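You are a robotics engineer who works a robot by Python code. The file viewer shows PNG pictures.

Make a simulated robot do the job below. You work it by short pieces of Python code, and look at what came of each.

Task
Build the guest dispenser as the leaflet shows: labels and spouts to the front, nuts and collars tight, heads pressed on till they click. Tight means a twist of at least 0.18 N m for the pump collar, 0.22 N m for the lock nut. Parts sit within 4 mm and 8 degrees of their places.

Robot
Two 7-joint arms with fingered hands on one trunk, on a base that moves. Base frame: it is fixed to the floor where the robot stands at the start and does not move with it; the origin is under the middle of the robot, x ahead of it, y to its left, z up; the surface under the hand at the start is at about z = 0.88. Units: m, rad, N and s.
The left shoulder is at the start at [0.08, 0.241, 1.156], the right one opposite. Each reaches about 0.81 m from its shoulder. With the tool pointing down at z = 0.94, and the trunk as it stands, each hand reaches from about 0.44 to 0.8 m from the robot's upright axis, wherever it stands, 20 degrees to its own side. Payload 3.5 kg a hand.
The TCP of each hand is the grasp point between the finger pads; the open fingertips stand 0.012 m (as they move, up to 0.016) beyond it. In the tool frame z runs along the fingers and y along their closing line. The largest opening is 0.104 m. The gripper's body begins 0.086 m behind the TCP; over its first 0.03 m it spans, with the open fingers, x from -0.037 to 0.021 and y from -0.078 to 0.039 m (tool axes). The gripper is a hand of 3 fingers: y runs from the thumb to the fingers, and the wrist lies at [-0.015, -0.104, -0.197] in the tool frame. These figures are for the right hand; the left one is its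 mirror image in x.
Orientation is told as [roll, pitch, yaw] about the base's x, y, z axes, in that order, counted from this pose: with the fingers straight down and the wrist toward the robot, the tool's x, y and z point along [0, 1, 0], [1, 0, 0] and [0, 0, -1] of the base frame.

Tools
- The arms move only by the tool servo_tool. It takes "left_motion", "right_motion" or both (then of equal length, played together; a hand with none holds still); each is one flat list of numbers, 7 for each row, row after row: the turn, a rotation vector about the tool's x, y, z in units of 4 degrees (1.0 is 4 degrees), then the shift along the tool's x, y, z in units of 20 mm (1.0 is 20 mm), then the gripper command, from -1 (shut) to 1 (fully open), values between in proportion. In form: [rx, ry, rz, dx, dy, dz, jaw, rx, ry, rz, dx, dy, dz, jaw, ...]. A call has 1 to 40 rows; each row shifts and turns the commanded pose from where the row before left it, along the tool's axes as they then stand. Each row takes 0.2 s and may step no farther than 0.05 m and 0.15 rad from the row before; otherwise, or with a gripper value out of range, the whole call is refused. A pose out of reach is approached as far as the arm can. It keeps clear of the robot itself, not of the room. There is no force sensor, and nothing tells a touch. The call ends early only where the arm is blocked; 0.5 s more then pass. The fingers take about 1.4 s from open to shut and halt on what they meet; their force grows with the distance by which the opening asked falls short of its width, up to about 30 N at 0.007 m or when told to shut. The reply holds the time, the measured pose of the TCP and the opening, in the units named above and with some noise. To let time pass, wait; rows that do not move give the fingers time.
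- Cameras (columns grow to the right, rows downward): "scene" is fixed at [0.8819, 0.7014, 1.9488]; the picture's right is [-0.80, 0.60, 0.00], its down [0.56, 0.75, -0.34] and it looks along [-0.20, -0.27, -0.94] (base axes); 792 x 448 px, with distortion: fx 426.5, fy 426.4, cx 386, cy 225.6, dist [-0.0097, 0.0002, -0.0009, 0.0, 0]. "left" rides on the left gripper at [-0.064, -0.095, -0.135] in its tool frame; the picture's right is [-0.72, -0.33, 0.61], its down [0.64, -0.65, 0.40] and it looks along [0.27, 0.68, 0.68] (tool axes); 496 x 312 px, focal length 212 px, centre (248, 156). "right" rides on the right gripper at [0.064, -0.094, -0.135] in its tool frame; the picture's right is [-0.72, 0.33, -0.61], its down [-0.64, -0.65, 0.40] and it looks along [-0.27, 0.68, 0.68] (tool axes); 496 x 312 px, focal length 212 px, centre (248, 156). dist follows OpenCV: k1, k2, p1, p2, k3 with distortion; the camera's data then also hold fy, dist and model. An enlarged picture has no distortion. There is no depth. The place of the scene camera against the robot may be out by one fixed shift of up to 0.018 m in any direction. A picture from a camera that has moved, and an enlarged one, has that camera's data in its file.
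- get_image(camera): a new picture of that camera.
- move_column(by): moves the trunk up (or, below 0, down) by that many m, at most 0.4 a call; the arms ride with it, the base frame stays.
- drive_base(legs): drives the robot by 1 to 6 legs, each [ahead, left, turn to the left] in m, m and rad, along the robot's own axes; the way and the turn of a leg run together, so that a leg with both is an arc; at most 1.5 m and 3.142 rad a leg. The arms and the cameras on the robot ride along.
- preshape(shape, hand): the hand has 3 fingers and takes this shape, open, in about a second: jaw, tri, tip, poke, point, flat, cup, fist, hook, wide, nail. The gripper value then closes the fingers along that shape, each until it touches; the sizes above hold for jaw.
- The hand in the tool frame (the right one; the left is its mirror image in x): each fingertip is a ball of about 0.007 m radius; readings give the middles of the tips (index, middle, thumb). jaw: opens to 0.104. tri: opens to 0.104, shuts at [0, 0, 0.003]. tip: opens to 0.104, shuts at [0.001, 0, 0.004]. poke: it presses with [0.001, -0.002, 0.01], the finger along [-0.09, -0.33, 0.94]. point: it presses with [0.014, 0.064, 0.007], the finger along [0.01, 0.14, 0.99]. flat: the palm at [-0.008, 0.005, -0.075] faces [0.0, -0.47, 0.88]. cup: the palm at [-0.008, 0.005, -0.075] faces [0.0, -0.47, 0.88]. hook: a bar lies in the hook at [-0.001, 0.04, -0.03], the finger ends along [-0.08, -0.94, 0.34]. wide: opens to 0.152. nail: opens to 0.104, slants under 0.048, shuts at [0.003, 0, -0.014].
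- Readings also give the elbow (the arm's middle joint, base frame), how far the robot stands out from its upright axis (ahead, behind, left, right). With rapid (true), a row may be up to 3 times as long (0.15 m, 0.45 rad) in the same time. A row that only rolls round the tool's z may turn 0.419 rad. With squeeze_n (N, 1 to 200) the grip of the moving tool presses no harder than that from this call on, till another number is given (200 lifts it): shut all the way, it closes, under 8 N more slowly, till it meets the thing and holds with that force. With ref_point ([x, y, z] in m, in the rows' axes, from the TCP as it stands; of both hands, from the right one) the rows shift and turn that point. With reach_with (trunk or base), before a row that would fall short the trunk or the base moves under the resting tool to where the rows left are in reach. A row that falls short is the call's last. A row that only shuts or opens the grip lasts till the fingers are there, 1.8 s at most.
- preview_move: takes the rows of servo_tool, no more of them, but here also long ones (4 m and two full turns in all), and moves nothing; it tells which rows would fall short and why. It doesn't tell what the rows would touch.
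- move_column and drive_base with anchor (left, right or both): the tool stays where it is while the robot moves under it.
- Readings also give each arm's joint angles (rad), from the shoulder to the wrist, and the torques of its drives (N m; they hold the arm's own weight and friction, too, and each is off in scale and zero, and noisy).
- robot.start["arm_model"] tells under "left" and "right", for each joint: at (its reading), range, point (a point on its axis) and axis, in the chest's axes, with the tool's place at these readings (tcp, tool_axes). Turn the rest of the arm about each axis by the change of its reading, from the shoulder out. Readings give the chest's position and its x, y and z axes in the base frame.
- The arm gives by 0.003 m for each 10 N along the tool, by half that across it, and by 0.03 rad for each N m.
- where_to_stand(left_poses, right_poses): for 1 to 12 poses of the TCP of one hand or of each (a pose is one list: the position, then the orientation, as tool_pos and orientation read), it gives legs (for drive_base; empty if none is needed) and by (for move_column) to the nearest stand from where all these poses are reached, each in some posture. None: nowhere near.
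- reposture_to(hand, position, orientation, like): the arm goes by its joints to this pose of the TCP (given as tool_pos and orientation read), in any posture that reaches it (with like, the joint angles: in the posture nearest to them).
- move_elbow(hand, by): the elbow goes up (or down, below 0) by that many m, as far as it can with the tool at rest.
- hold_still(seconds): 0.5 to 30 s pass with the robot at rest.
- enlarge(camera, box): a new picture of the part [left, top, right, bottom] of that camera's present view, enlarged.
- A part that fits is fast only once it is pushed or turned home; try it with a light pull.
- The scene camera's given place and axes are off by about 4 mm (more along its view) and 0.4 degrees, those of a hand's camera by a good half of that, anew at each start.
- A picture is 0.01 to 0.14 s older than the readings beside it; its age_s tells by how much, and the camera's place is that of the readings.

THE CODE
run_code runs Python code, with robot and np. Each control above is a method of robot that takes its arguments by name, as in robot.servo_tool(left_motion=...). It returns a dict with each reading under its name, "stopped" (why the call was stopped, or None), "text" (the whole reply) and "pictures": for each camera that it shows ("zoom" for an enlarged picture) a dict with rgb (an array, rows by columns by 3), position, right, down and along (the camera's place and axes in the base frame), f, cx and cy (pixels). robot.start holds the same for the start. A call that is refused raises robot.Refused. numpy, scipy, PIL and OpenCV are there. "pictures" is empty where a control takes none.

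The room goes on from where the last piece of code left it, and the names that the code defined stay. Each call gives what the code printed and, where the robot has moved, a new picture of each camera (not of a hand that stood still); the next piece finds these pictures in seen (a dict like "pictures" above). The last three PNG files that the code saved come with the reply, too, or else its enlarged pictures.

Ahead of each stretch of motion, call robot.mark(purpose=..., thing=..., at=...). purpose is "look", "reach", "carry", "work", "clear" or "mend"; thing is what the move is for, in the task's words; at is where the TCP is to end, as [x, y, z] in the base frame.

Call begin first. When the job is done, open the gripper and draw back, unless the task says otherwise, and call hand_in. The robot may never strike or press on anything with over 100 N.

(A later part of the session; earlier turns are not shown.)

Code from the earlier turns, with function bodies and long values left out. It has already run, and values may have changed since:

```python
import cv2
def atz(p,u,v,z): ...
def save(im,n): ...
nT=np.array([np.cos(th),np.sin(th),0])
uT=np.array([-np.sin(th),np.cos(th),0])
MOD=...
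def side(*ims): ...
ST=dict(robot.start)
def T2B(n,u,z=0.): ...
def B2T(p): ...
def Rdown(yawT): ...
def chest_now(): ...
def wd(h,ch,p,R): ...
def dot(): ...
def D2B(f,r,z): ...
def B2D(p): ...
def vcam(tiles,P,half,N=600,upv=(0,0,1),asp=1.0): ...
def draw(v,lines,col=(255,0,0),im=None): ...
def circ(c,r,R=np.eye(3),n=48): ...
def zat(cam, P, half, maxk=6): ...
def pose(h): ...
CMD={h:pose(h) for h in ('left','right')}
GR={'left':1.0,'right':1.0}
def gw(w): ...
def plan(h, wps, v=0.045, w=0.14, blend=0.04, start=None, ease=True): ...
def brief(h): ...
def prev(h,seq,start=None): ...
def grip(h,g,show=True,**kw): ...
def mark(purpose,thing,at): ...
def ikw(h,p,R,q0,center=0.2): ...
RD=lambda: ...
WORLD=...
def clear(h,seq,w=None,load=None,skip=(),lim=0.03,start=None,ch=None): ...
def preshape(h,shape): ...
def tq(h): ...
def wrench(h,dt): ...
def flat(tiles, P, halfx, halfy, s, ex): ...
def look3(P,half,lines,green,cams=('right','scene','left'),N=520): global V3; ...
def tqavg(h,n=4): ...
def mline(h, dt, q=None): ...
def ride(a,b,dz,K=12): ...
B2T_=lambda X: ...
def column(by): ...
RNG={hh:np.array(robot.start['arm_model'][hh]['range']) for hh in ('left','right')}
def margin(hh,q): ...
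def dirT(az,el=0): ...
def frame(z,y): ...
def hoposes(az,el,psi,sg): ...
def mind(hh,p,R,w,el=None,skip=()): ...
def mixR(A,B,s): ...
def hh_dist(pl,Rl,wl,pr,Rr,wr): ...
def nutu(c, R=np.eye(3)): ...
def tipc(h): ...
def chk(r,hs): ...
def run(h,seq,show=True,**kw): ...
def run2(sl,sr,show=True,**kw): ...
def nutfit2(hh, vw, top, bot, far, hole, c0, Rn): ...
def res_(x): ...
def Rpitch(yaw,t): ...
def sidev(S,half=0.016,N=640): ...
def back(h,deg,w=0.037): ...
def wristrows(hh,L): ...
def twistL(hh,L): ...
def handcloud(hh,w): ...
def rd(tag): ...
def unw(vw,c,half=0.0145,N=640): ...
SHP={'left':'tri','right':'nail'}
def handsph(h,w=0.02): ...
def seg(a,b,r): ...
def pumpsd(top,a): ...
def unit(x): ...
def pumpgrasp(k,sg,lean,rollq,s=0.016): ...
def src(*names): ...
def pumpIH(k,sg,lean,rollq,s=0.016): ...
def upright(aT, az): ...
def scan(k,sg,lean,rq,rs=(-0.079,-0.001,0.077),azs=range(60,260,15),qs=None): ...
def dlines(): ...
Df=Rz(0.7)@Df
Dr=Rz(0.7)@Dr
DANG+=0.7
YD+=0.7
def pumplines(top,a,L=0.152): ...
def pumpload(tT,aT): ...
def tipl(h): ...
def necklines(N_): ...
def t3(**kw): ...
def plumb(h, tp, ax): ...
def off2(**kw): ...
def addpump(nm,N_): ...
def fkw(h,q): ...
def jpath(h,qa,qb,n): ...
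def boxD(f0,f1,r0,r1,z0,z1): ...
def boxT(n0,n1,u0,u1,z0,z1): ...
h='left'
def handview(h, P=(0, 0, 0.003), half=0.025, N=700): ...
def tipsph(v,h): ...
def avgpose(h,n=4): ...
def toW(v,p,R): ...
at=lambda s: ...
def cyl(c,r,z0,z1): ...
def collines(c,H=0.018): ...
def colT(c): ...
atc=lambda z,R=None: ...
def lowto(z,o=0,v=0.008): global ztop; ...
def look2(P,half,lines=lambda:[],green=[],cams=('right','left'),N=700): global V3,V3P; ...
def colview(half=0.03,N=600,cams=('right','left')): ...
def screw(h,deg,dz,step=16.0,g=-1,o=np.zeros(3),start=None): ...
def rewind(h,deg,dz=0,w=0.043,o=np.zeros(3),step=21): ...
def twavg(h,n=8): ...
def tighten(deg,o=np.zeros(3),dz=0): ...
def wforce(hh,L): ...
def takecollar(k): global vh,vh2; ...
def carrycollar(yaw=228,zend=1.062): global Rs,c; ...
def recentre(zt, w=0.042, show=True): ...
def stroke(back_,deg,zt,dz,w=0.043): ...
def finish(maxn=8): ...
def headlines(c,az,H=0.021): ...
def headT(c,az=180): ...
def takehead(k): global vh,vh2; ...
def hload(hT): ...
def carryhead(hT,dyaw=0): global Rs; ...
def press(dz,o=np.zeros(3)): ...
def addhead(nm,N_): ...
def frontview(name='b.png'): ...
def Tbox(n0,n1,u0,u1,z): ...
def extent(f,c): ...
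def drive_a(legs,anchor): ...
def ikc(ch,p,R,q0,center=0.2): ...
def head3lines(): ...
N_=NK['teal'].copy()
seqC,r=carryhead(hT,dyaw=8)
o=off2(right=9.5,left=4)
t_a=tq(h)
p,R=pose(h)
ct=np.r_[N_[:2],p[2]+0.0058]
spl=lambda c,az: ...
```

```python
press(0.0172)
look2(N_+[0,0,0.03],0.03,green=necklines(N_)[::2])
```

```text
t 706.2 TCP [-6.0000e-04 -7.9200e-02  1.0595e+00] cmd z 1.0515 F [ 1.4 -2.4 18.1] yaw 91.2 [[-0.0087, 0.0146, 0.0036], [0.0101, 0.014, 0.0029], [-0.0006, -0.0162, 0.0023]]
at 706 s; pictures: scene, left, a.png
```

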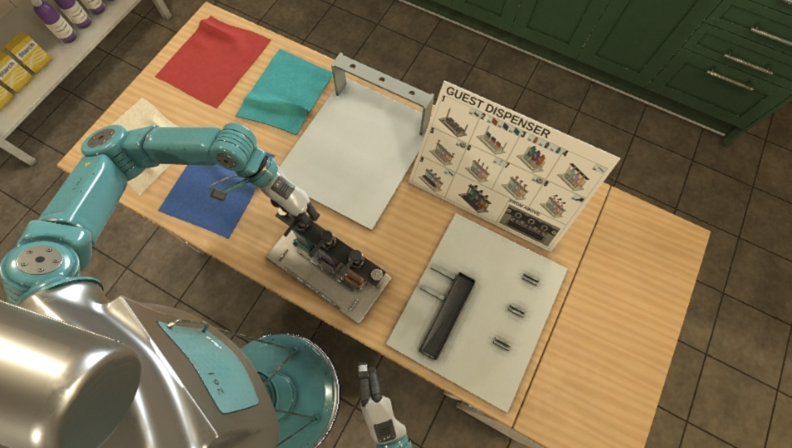

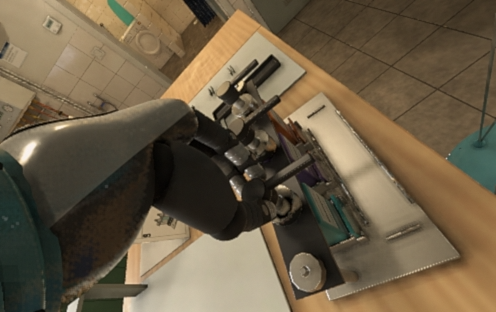

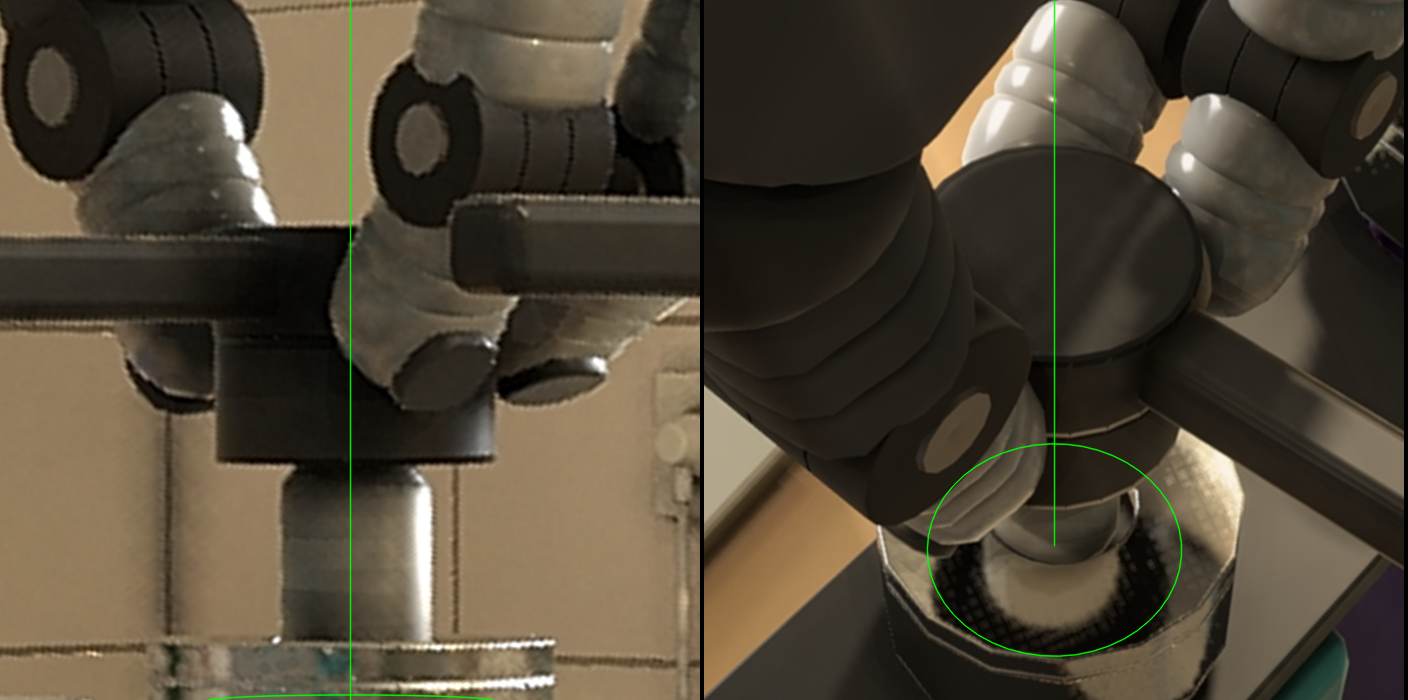

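```python
press(-0.0145)
look2(N_+[0,0,0.03],0.03,green=necklines(N_)[::2])
```

```text
t 707.7 TCP [-5.0000e-04 -7.9800e-02  1.0639e+00] cmd z 1.066 F [-1.2  3.  -9.3] yaw 91.3 [[-0.0079, 0.0145, 0.0036], [0.0094, 0.0144, 0.0028], [-0.0007, -0.0157, 0.0037]]
at 708 s; pictures: scene, left, a.png
```

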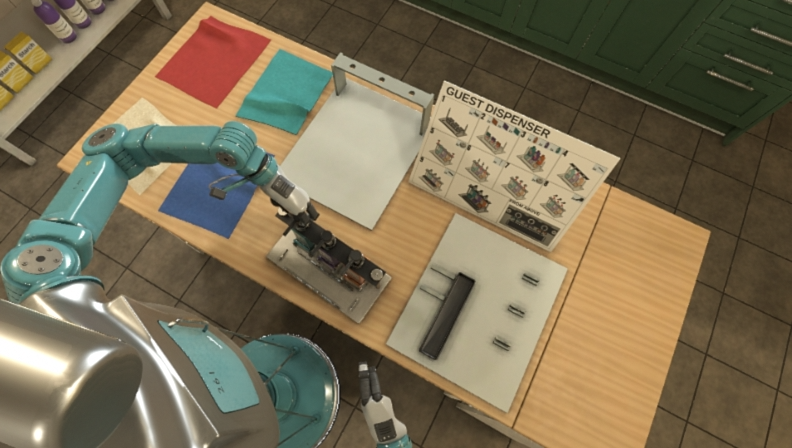

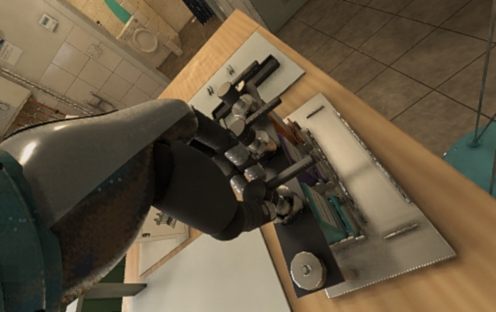

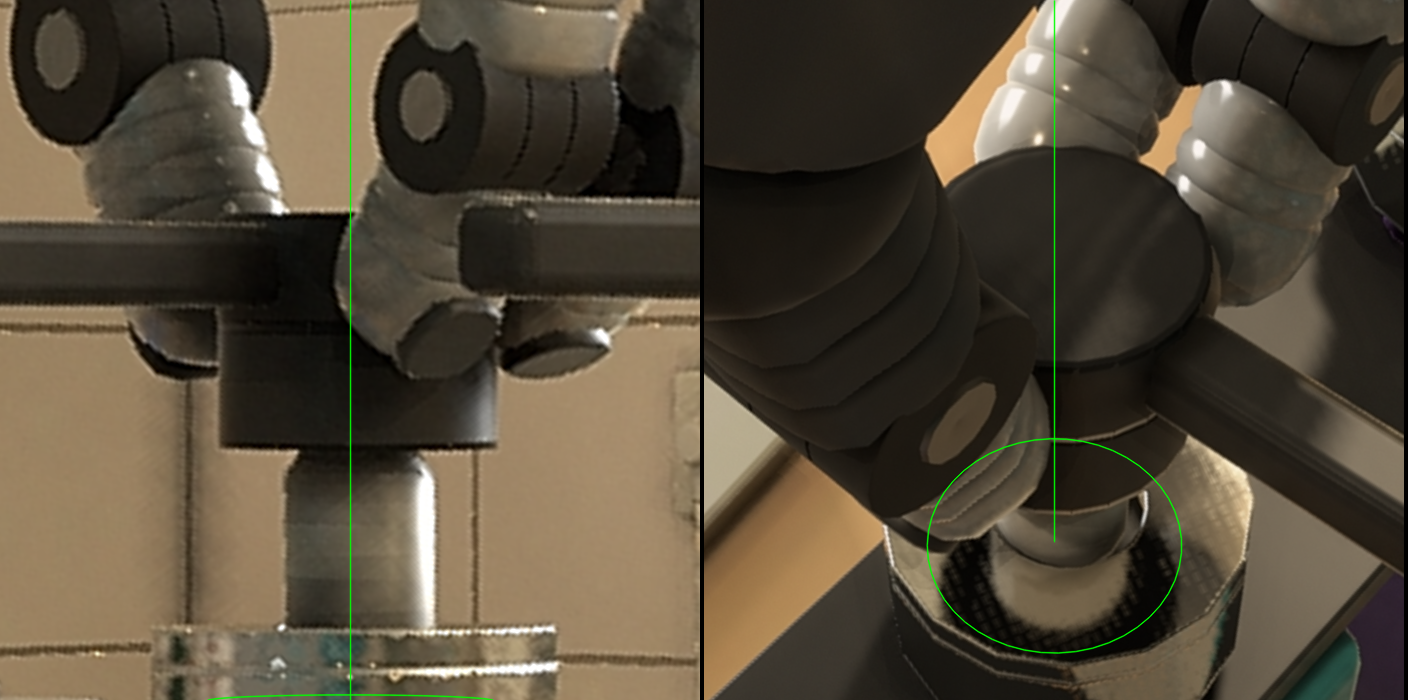

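```python
press(0.0048)
frontview()
```

```text
t 708.7 TCP [-9.0000e-04 -8.0700e-02  1.0632e+00] cmd z 1.0612 F [-0.7 -0.4 -0.1] yaw 91.4 [[-0.0079, 0.0145, 0.0036], [0.0094, 0.0144, 0.0028], [0.0002, -0.0163, 0.0017]]
at 709 s; pictures: scene, b.png
```

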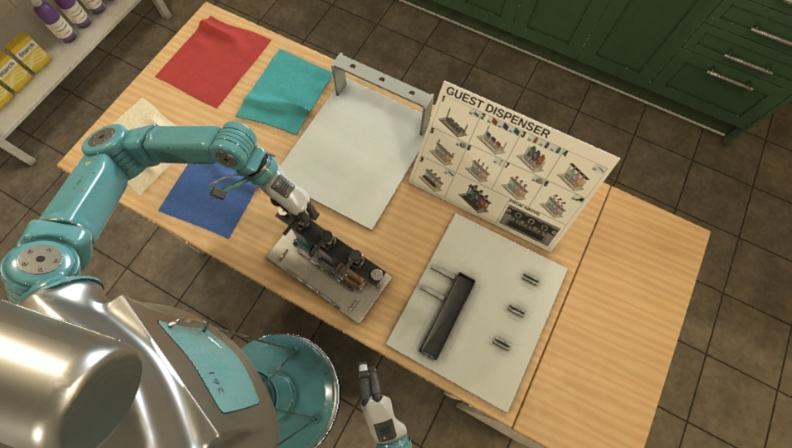

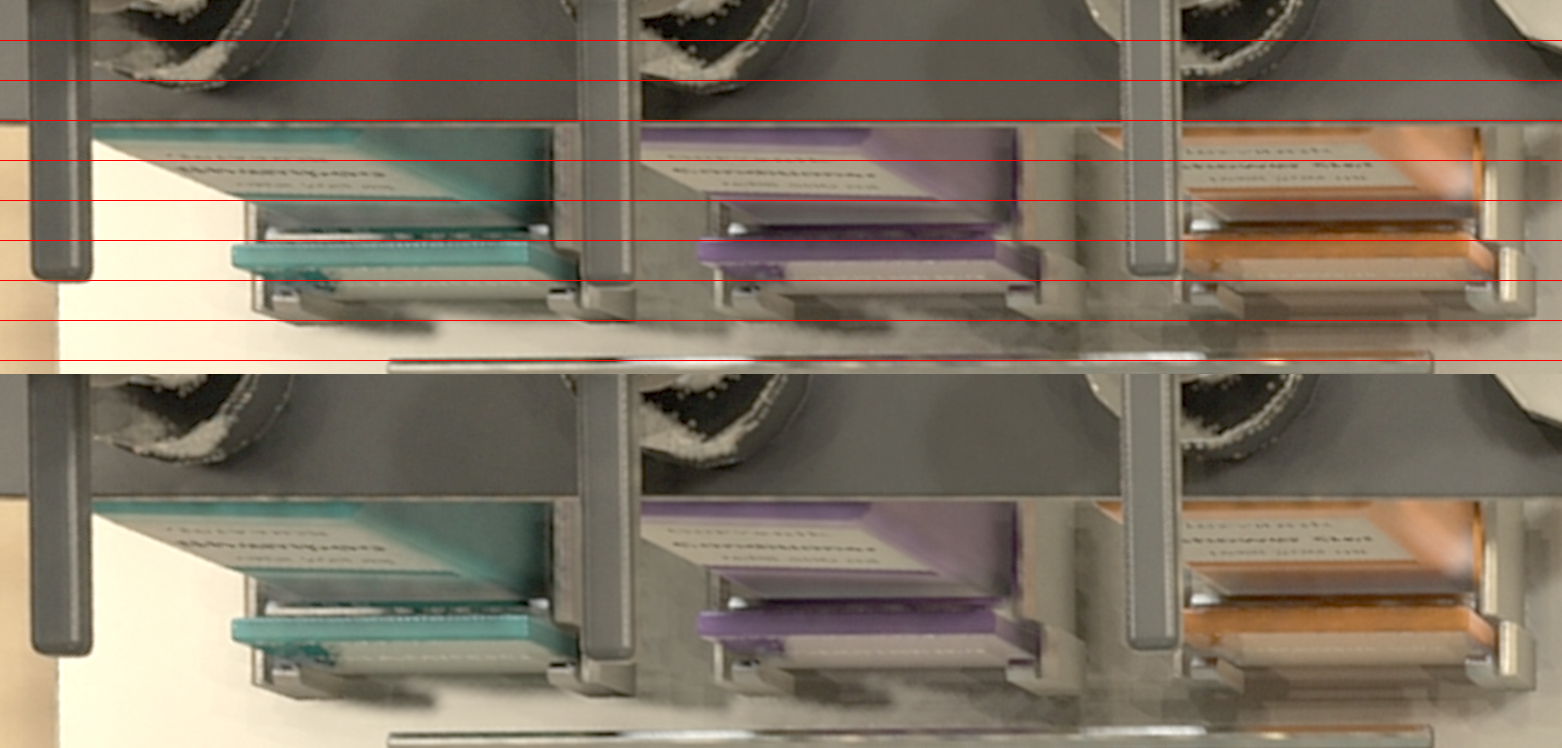

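```python
P=D2B(0.072,0,0.893); tl=zat('scene',P,0.125); v=flat(tl,P,0.15,0.05,0.0002,Dr)
im=np.clip((v['rgb']/255.)**0.8*270,0,255).astype(np.uint8)
save(im,'a.png'); vL=v
Pt=T2B(0.876,0.327,0.90); tl2=zat('scene',Pt,0.125); vT=flat(tl2,Pt,0.135,0.05,0.00018,-nT)
im=np.clip((vT['rgb']/255.)**0.5*300,0,255).astype(np.uint8)
save(im,'b.png')
z1=robot.enlarge(camera='scene',box=[408,160,468,195])['pictures']['zoom']['rgb']; z2=robot.enlarge(camera='scene',box=[450,178,510,216])['pictures']['zoom']['rgb']; z3=robot.enlarge(camera='scene',box=[495,198,565,246])['pictures']['zoom']['rgb']
save(np.vstack([np.hstack([cv2.resize(z1,(780,455)),cv2.resize(z2,(720,455))]),cv2.copyMakeBorder(cv2.resize(z3,(700,480)),0,0,0,800,0)]),'c.png')
```

```text
at 709 s; pictures: a.png, b.png, c.png
```

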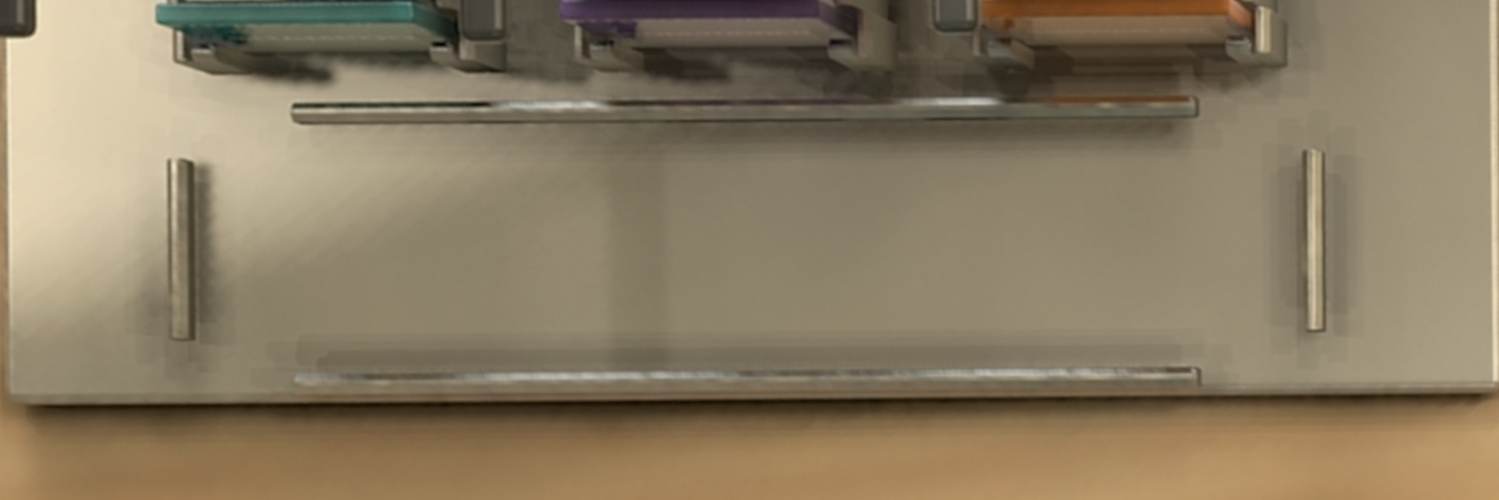

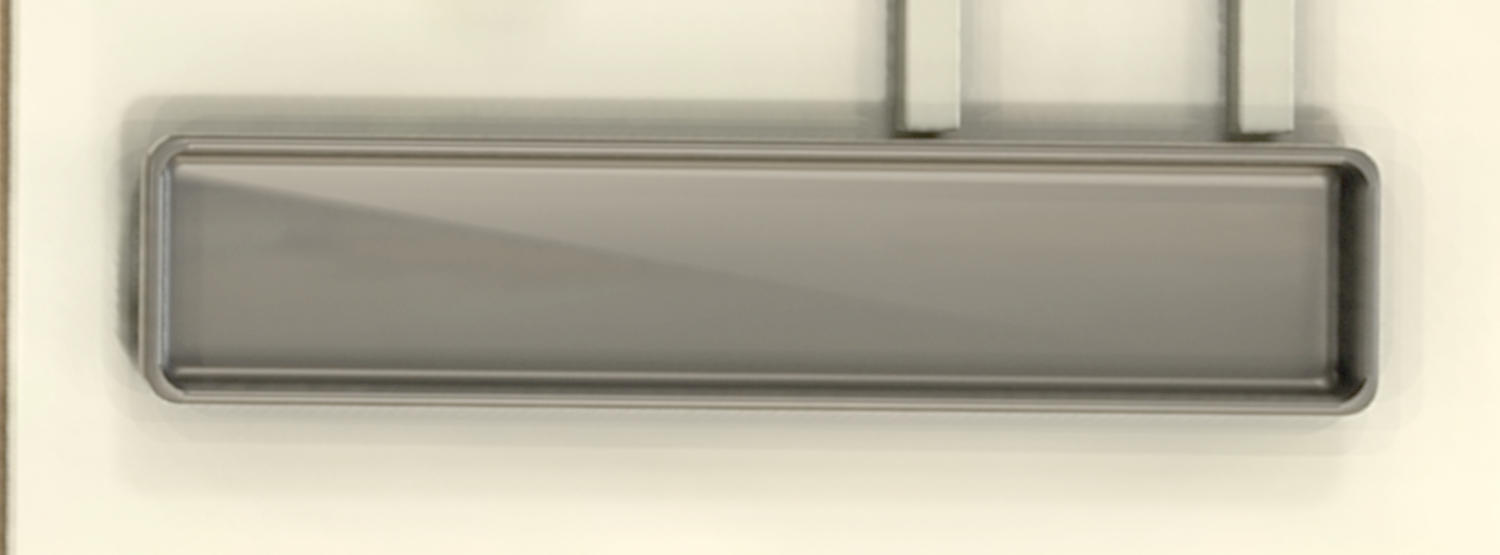

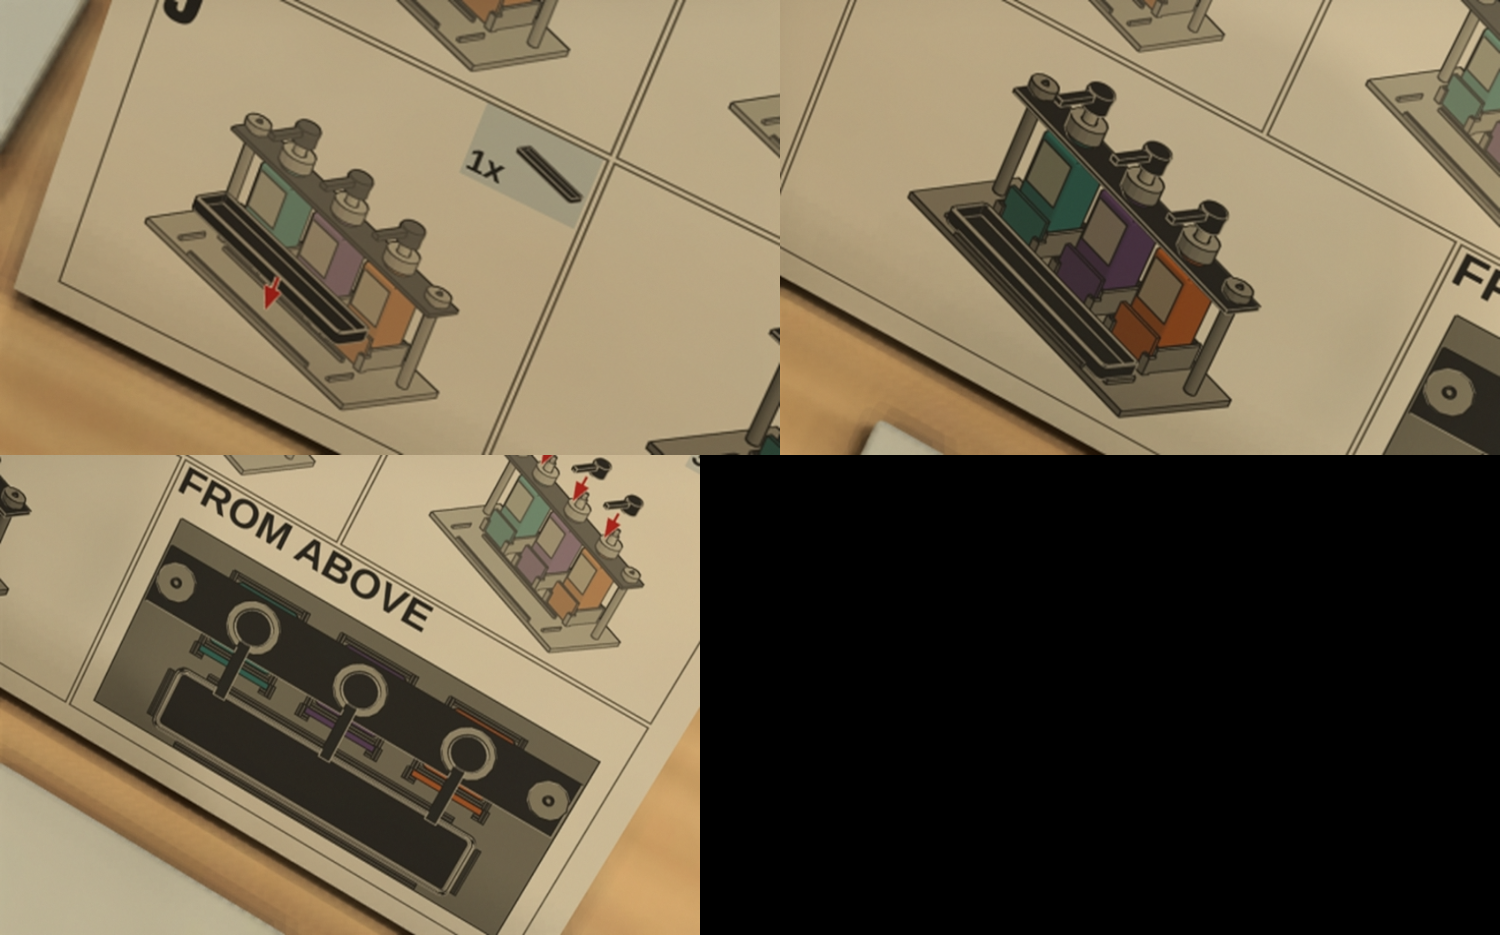

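```python
def Dz(v,x,y,z): return B2D(atz(v,x,y,z)).round(4)
for nm,(x,y) in dict(rearL=(293,103),rearR=(1193,97),frontL=(296,374),frontR=(1195,368),leftB=(170,159),leftF=(172,338),rightB=(1304,150),rightF=(1307,329)).items(): print(nm,Dz(vL,x,y,0.896))
for z in (0.903,0.908):
  print(z,[B2T(atz(vT,x,y,z)).round(4)[:2] for x,y in [(200,134),(1330,146),(200,403),(1330,414),(143,270),(1382,280)]])
hr='right'; ch=chest_now(); print('R shoulder',B2T(ch[0]+ch[1]@MOD[hr]['pt'][1]).round(3), ST['right_joint angles'],B2T(pose(hr)[0]).round(3)); brief(hr)
ptray=T2B(0.876,0.349,0.905); 
for yw in (270,90): print(yw,wd(hr,ch,ptray,Rdown(yw)))
print(wd(hr,ch,D2B(0.095,0,0.905),Rdown(YD)))
qr=np.array(ST['right_joint angles'])
for nm,p_,R_ in [('pick',ptray,Rdown(270)),('place',D2B(0.095,0,0.905),Rdown(YD)),('pick90',ptray-uT*0.045,Rdown(90))]:
    for q0_ in (qr,np.array([-1.2,-0.6,1.2,1.0,-1.2,0.8,0.0])):
        q_,e,el=ikw(hr,p_,R_,q0_); print(nm,q_.round(2),round(e,4),el.round(2))
print(RNG[hr].round(2).tolist())
dot()
```

```text
rearL [ 0.043  -0.0904  0.896 ]
rearR [0.0418 0.0891 0.896 ]
frontL [ 0.097  -0.0898  0.896 ]
frontR [0.0958 0.0895 0.896 ]
leftB [ 0.0541 -0.1149  0.896 ]
leftF [ 0.0898 -0.1145  0.896 ]
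rightB [0.0523 0.1113 0.896 ]
rightF [0.088  0.1119 0.896 ]
0.903 [array([0.9753, 0.301 ]), array([0.7725, 0.3032]), array([0.9753, 0.3493]), array([0.7725, 0.3513]), array([0.9855, 0.3254]), array([0.7631, 0.3272])]
0.908 [array([0.9758, 0.3008]), array([0.774, 0.303]), array([0.9758, 0.3489]), array([0.774 , 0.3509]), array([0.986 , 0.3251]), array([0.7647, 0.3269])]
R shoulder [1.366 0.169 1.291] [-0.229, 0.234, 0.4, 2.075, 2.108, -1.29, -1.333] [1.077 0.214 1.083]
t 708.7 right T [1.077  0.2139 1.0831] D [0.1711 0.2288 1.0831] oriT [   0.3  -68.1 -135.5] w 0.0361 | err mm [ 1.  -0.1 -0. ] deg [-0.02 -0.08  0.04] 
   q [-0.229, 0.234, 0.4, 2.075, 2.108, -1.29, -1.333] tq [2.66, 3.96, 1.14, 5.27, 0.55, 0.29, 0.03] el [1.44 0.22 1.  ] chest z 1.2921 stopped: None
270 0.6091964931159993
90 0.5164815922402108
0.38307952292719283
pick [ 1.12  0.35 -0.7   0.56  1.35 -1.64 -1.89] 0.0312 [1.15 0.34 1.16]
pick [ 1.3   0.19 -0.75  0.06 -1.81  1.61  1.01] 0.0278 [1.1  0.3  1.21]
place [ 0.2  -0.09 -0.9   1.91 -0.35 -1.54  0.61] 0.0 [1.3  0.14 1.  ]
place [ 0.18 -0.1  -0.89  1.91 -0.36 -1.53  0.59] 0.0 [1.3  0.14 1.  ]
pick90 [ 0.66 -0.2  -0.16  1.2  -0.72 -1.7   1.33] 0.0 [1.17 0.17 1.06]
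pick90 [ 0.35 -0.37  0.77  1.29 -2.83  0.38  2.97] 0.2789 [1.24 0.12 1.02]
[[-1.15, 2.97], [-0.4, 2.57], [-2.57, 2.57], [0.03, 2.51], [-2.86, 2.86], [-2.01, 2.01], [-3.0, 3.0]]
at 709 s; pictures: dot.png
```

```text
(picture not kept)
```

```python
TC=T2B(0.875,0.3258,0.89); taz=180-0.62  # long axis, T azimuth
def traylines(c,az,H=0.016,L=0.222,W=0.048,up=np.array([0,0,1.]),d=None):
    d=dirT(az) if d is None else d; e=np.cross(up,d); rect=lambda z,L,W:np.array([c+up*z+d*a*L/2+e*b*W/2 for a,b in [(1,1),(1,-1),(-1,-1),(-1,1),(1,1)]])
    return [rect(H,L,W),rect(0,L,W)]
def ledgelines(z=0.896):
    return [np.array([D2B(0.0430,-0.0904,z),D2B(0.0418,0.0891,z)]),np.array([D2B(0.0970,-0.0898,z),D2B(0.0958,0.0895,z)]),np.array([D2B(0.0541,-0.1149,z),D2B(0.0898,-0.1145,z)]),np.array([D2B(0.0523,0.1113,z),D2B(0.088,0.1119,z)])]
CMD[h]=CMD[h]
P1=T2B(0.96,0.325,0.90); va=vcam(zat('left',P1,0.05),P1,0.05,700); 
P2=D2B(0.075,-0.1,0.893); vb=vcam(zat('left',P2,0.04),P2,0.04,700)
g=lambda im:np.clip((im/255.)**0.6*290,0,255).astype(np.uint8)
va['rgb']=g(va['rgb'])
save(side(draw(va,traylines(TC,taz)),draw(vb,ledgelines())),'a.png')
P3=D2B(0.075,0.1,0.893); vc=vcam(zat('right',P3,0.04),P3,0.04,700)
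P4=D2B(0.075,-0.1,0.893); vd=vcam(zat('right',P4,0.04),P4,0.04,700)
save(side(draw(vc,ledgelines()),draw(vd,ledgelines())),'b.png')
```

```text
at 709 s; pictures: a.png, b.png
```

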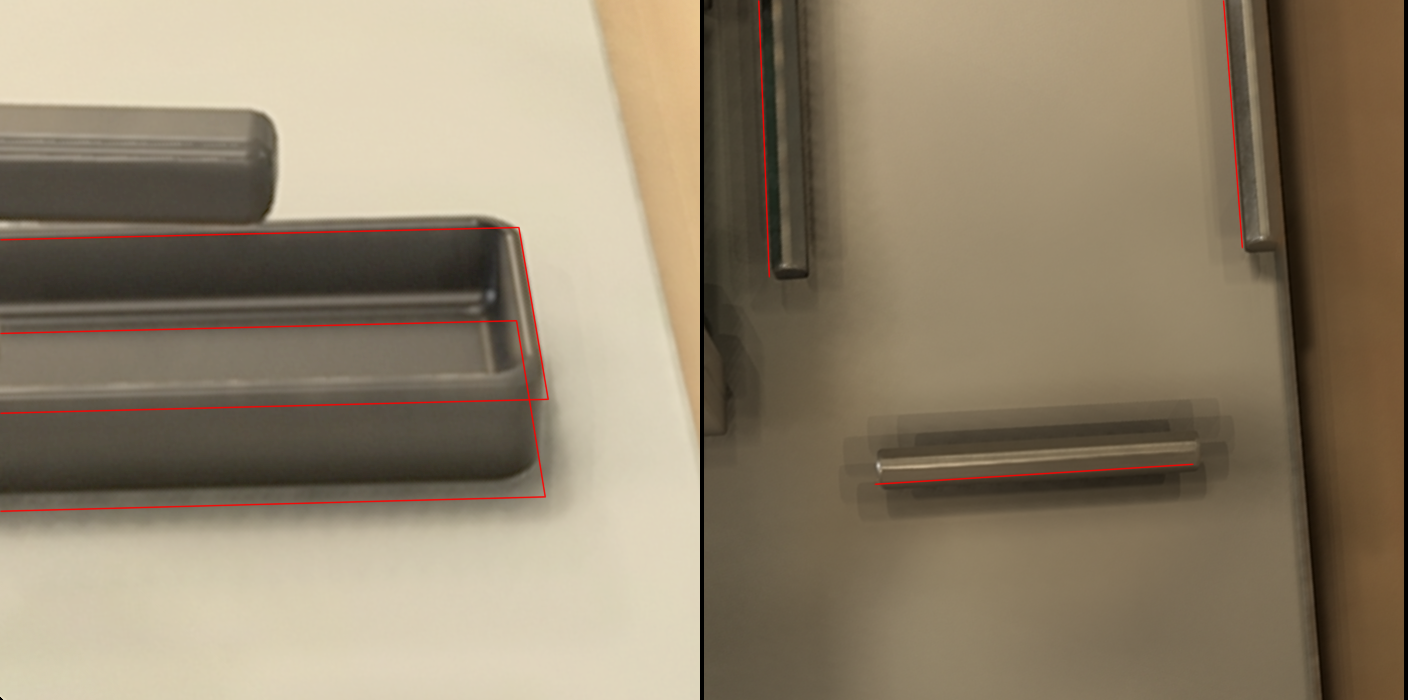

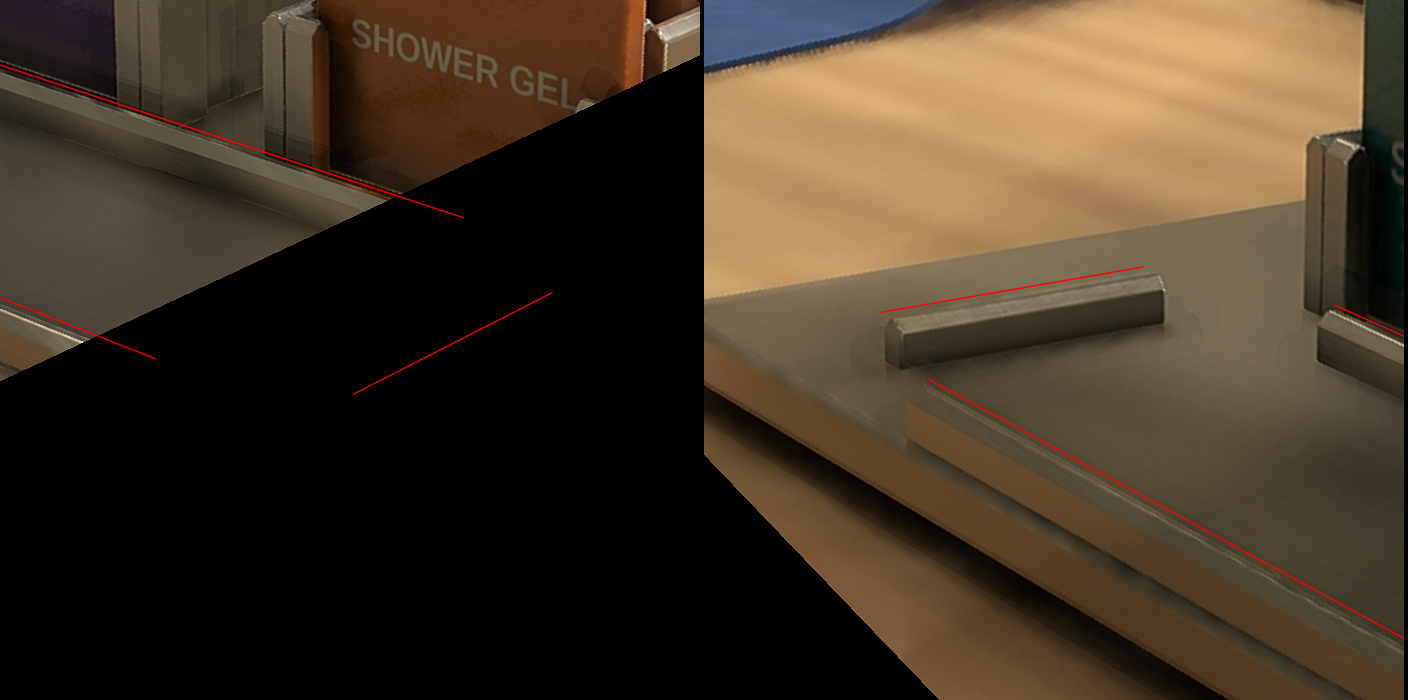

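```python
addhead('teal',N_); WORLD.pop('righthand',None)
hr='right'; CMD[hr]=avgpose(hr)
dT=dirT(taz); eT=dirT(taz-90)   # eT: across the tray, toward +u
Rt=Rdown(taz-90); wallp=TC-eT*(0.024-0.0015); ptr=np.r_[wallp[:2],0.905]+Rt@np.array([0.001,0,0])
shp0=SHP[hr]; SHP[hr]='jaw'; g0=GR[hr]; GR[hr]=1.0
seqR=plan(hr,[(T2B(0.99,0.31,1.04),Rdown(170),gw(0.06)),(ptr+[0,0,0.075]+nT*0.02,Rdown(105),gw(0.035)),(ptr+[0,0,0.028],Rt,gw(0.03),0.025)],blend=0.05)
clear(hr,seqR,lim=0.05)
pl=D2B(0.0712+0.0225,-0.0003,0.9065); Rp=Rdown(YD+0.35)
seqP=plan(hr,[(ptr,Rt,None),(ptr+[0,0,0.05],Rt,None),(T2B(0.99,0.24,0.97),Rdown(145),None),(D2B(0.115,0.04,0.955),Rp,None),(pl+[0,0,0.03],Rp,None),(pl,Rp,None)],start=seqR[-1][:2],blend=0.04)
r=prev(hr,seqR); print(len(seqP))
r=prev(hr,seqR[::2]+[seqR[-1]]+seqP[1::2]+[seqP[-1]])
SHP[hr]=shp0; GR[hr]=g0
dot()
```

```text
clear: {'table': (40, 23, 'z0.00'), 'tray': (15, 23, 'z0.00'), 'matR': (33, 23, 'z0.00')} wrist dist 0.26..0.51 rows 23
23 rows: every row is in reach
right fingertips at the last pose, as now bent (base frame): [[0.657, 0.66, 0.946], [0.679, 0.638, 0.98], [0.678, 0.614, 0.948]]
17
22 rows: every row is in reach
right fingertips at the last pose, as now bent (base frame): [[0.864, 0.391, 0.92], [0.888, 0.41, 0.954], [0.912, 0.406, 0.922]]
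at 709 s; pictures: scene, dot.png
```

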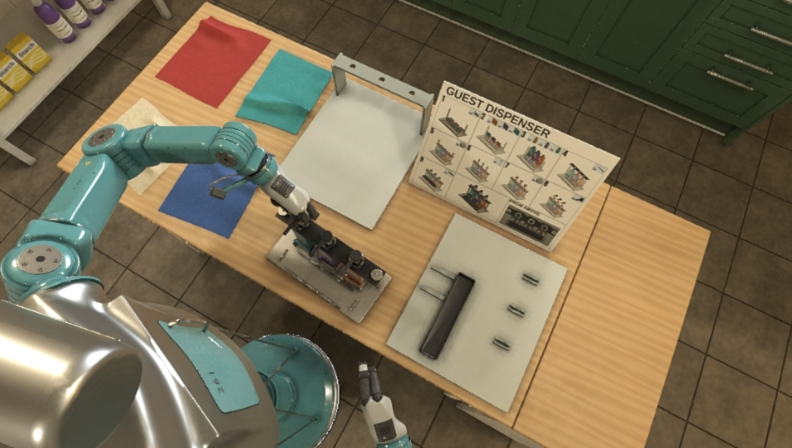

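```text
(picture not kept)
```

```python
h='left'
p,R=CMD[h]; pend=D2B(0.02,-0.25,1.0)
mark('clear','head',pend)
run(h,[(p+[0,0,0.001],R,gw(0.037))],show=False); print(ST['left_fingertips'])
p,R=CMD[h]
seqL=plan(h,[(p+[0,0,0.045],R,None,0.02),(D2B(0.015,-0.21,1.10),R,None),(pend,R,None)],blend=0.025)
clear(h,seqL,lim=0.04); r=prev(h,seqL)
assert 'every row is in reach' in r['text']
run(h,seqL); CMD[h]=avgpose(h)
P=D2B(0,0,1.05); va=vcam(zat('right',P,0.09),P,0.09,900); save(va['rgb'][250:650],'a.png')
```

```text
[[-0.0078, 0.0167, 0.0032], [0.0087, 0.0159, 0.0042], [0.0004, -0.0187, 0.0029]]
clear: {'postL': (28, 1, 'z0.00'), 'nutL': (31, 1, 'z0.00'), 'teal': (31, 1, 'z0.00'), 'pump_purple': (35, 1, 'z-0.01'), 'pump_teal': (13, 1, 'z0.00'), 'col_teal': (24, 1, 'z0.00'), 'head_purple': (22, 1, 'z-0.01'), 'head_teal': (5, 1, 'z0.00')} wrist dist 0.35..0.37 rows 9
9 rows: every row is in reach
left fingertips at the last pose, as now bent (base frame): [[0.891, 0.16, 0.996], [0.876, 0.152, 0.996], [0.901, 0.12, 0.997]]
t 711.9 left T [ 0.8732 -0.2454  1.0002] D [ 0.0236 -0.2516  1.0002] oriT [-0.3 -0.2 91.4] w 0.0377 | err mm [ 3.4 -2.   0.2] deg [ 0.36 -0.21  0.2 ] 
   q [0.627, 1.4, -0.78, 1.984, 1.834, -0.96, -0.855] tq [6.55, 10.56, 7.39, 0.51, 0.54, 0.15, 0.08] el [ 1.06 -0.55  1.24] chest z 1.2921 stopped: None
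at 712 s; pictures: scene, left, a.png
```

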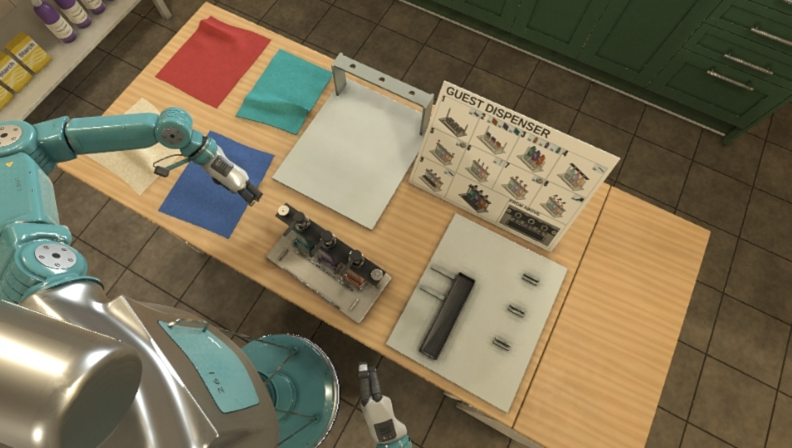

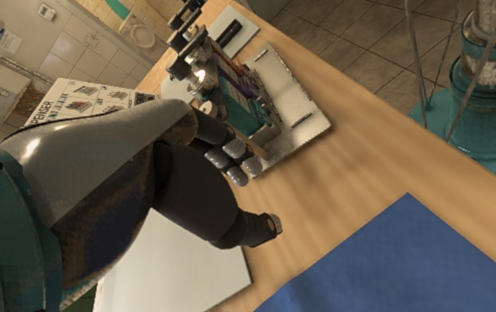

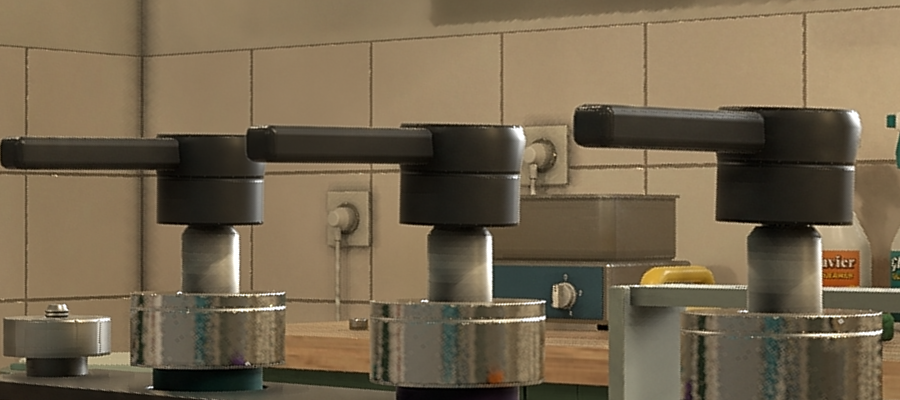

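```python
h='right'
mark('reach','drip tray',ptr)
preshape(h,'jaw'); SHP[h]='jaw'; CMD[h]=avgpose(h)
seqR=plan(h,[(T2B(0.99,0.31,1.04),Rdown(170),gw(0.06)),(ptr+[0,0,0.075]+nT*0.02,Rdown(105),gw(0.035)),(ptr+[0,0,0.028],Rt,gw(0.03),0.025)],blend=0.05)
clear(h,seqR,lim=0.05); r=prev(h,seqR+[(ptr,Rt,0)])
assert 'every row is in reach' in r['text']
run(h,seqR); CMD[h]=avgpose(h); print(ST['right_fingertips'])
tipsP=[circ(ptr+Rt@np.array(t),0.007) for t in ST['right_fingertips']]
look3(np.r_[wallp[:2],0.906],0.06,lambda:traylines(TC,taz)+tipl(h),tipsP,cams=('scene','right'),N=750)
```

```text
jaw [[0.0049, 0.0576, 0.0027], [-0.0112, 0.0541, 0.0039], [0.0012, -0.0578, 0.0018]] 0.0948
clear: {'table': (40, 23, 'z0.00'), 'tray': (15, 23, 'z0.00'), 'matR': (33, 23, 'z0.00')} wrist dist 0.26..0.51 rows 23
24 rows: every row is in reach
right fingertips at the last pose, as now bent (base frame): [[0.64, 0.689, 0.902], [0.655, 0.697, 0.901], [0.692, 0.584, 0.903]]
t 718.7 right T [0.8738 0.302  0.9318] D [-0.0411  0.292   0.9318] oriT [-0.1  0.  89.3] w 0.0305 | err mm [ 0.1 -1.3 -1.2] deg [ 0.02 -0.05 -0.03] 
   q [0.752, -0.03, -0.435, 1.241, -0.419, -1.881, 1.475] tq [13.17, -3.4, 0.52, 5.15, -0.41, 0.15, -0.04] el [1.16 0.22 1.07] chest z 1.2921 stopped: None
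[[0.0059, 0.0191, 0.0029], [-0.0108, 0.023, 0.0023], [0.0011, -0.0203, 0.0019]]
at 719 s; pictures: scene, right, a.png
```

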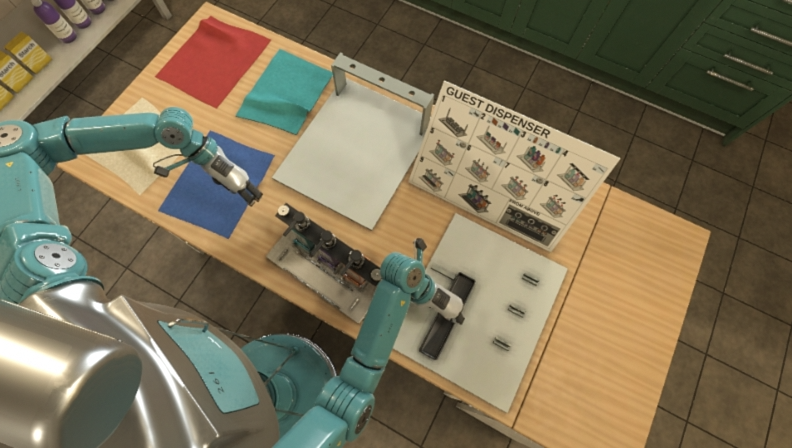

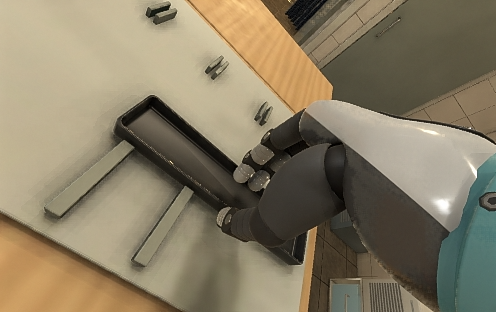

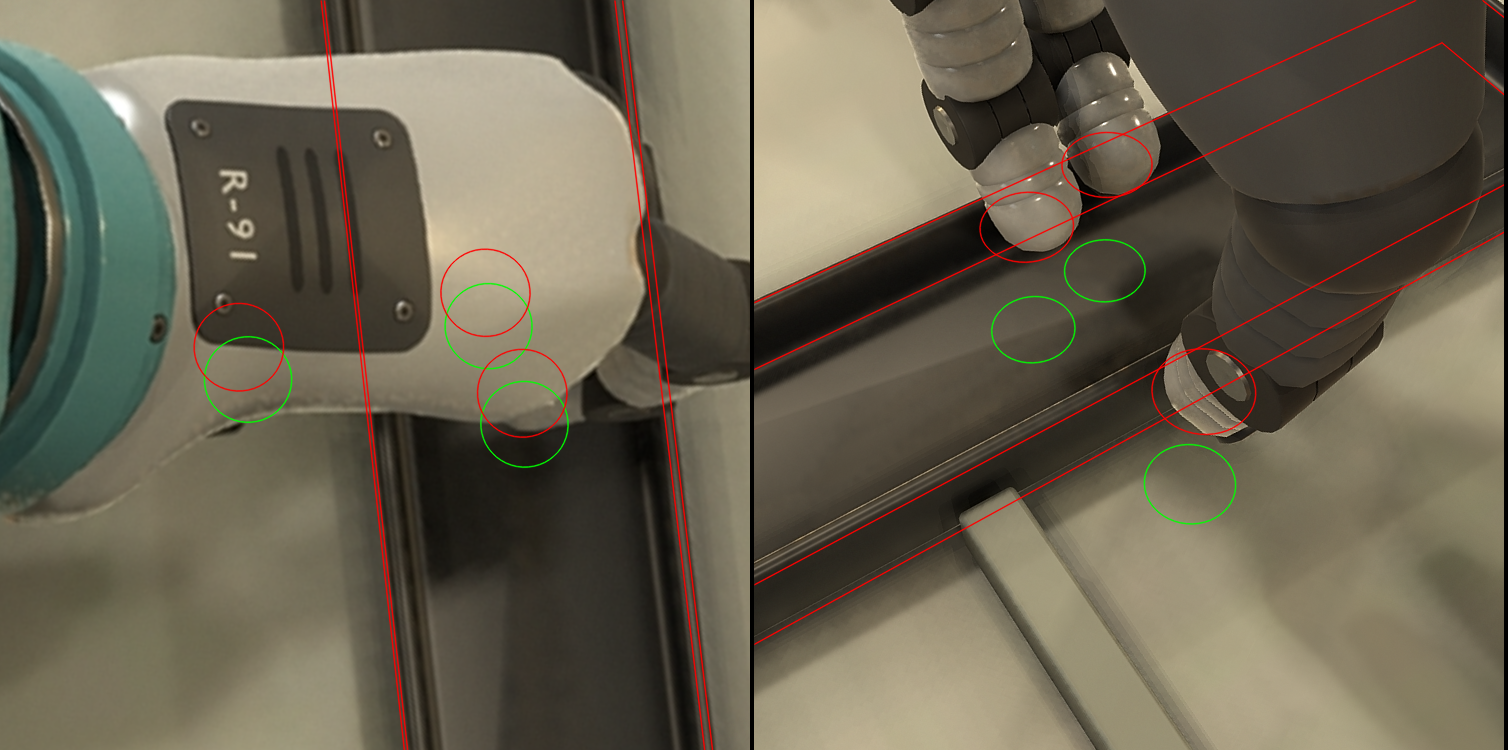

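```python
ptr=ptr+eT*0.0008
run(h,plan(h,[(ptr+[0,0,0.008],Rt,gw(0.024),0.012),(ptr+[0,0,0.0005],Rt,gw(0.02),0.005)],blend=0.004))
grip(h,-1,squeeze_n=20); print(ST['right_fingertips'])
p,R=pose(h); TI=R.T@(TC-p); TdI=R.T@dT; TuI=R.T@np.array([0,0,1.]); print(TI)
def trayT(): return traylines(TI,0,up=TuI,d=TdI)
def trayW():
    p,R=pose(h); return [p+l@R.T for l in trayT()]
w1=handview(h,P=(0.03,0.01,0.005),half=0.09,N=750)
mark('carry','drip tray',pl)
p,R=CMD[h]; run(h,plan(h,[(p+[0,0,0.02],R,None,0.008)])); print(ST['right_fingertips'])
w2=handview(h,P=(0.03,0.01,0.005),half=0.09,N=750)
save(side(draw(w1,trayT()),draw(w2,trayT())),'a.png')
```

```text
t 720.1 right T [0.8737 0.3037 0.9055] D [-0.0414  0.2937  0.9055] oriT [-0.1 -0.1 89.3] w 0.0217 | err mm [-0.  -0.4  0. ] deg [ 0.1  -0.08 -0.03] 
   q [0.733, -0.035, -0.433, 1.173, -0.422, -1.805, 1.51] tq [12.26, -2.39, 0.47, 5.66, -0.45, 0.08, -0.03] el [1.16 0.22 1.07] chest z 1.2921 stopped: None
t 721.4 right T [0.8738 0.3039 0.9055] D [-0.0413  0.2939  0.9055] oriT [ 0.1  0.  89.3] w 0.0 | err mm [ 0.  -0.2  0. ] deg [-0.02  0.05 -0.09] 
   q [0.733, -0.035, -0.433, 1.173, -0.422, -1.805, 1.51] tq [12.44, -3.42, 0.32, 5.37, -0.52, 0.17, 0.01] el [1.16 0.22 1.07] chest z 1.292 stopped: None
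[[0.0072, 0.0047, 0.0042], [-0.0115, 0.005, 0.0027], [-0.0004, -0.0087, 0.0017]]
[-0.00094125  0.02191016  0.01549907]
t 722.6 right T [0.871  0.3041 0.9273] D [-0.0441  0.2937  0.9273] oriT [ 0.1  0.  89.3] w 0.0 | err mm [-2.7 -0.   1.8] deg [-0.02  0.05 -0.09] 
   q [0.747, -0.033, -0.428, 1.223, -0.424, -1.859, 1.477] tq [13.44, -3.56, 0.34, 5.29, -0.51, 0.07, 0.02] el [1.16 0.22 1.07] chest z 1.2921 stopped: None
[[0.0072, 0.0047, 0.0042], [-0.0095, 0.0062, 0.004], [-0.0004, -0.0087, 0.0017]]
at 723 s; pictures: scene, right, a.png
```

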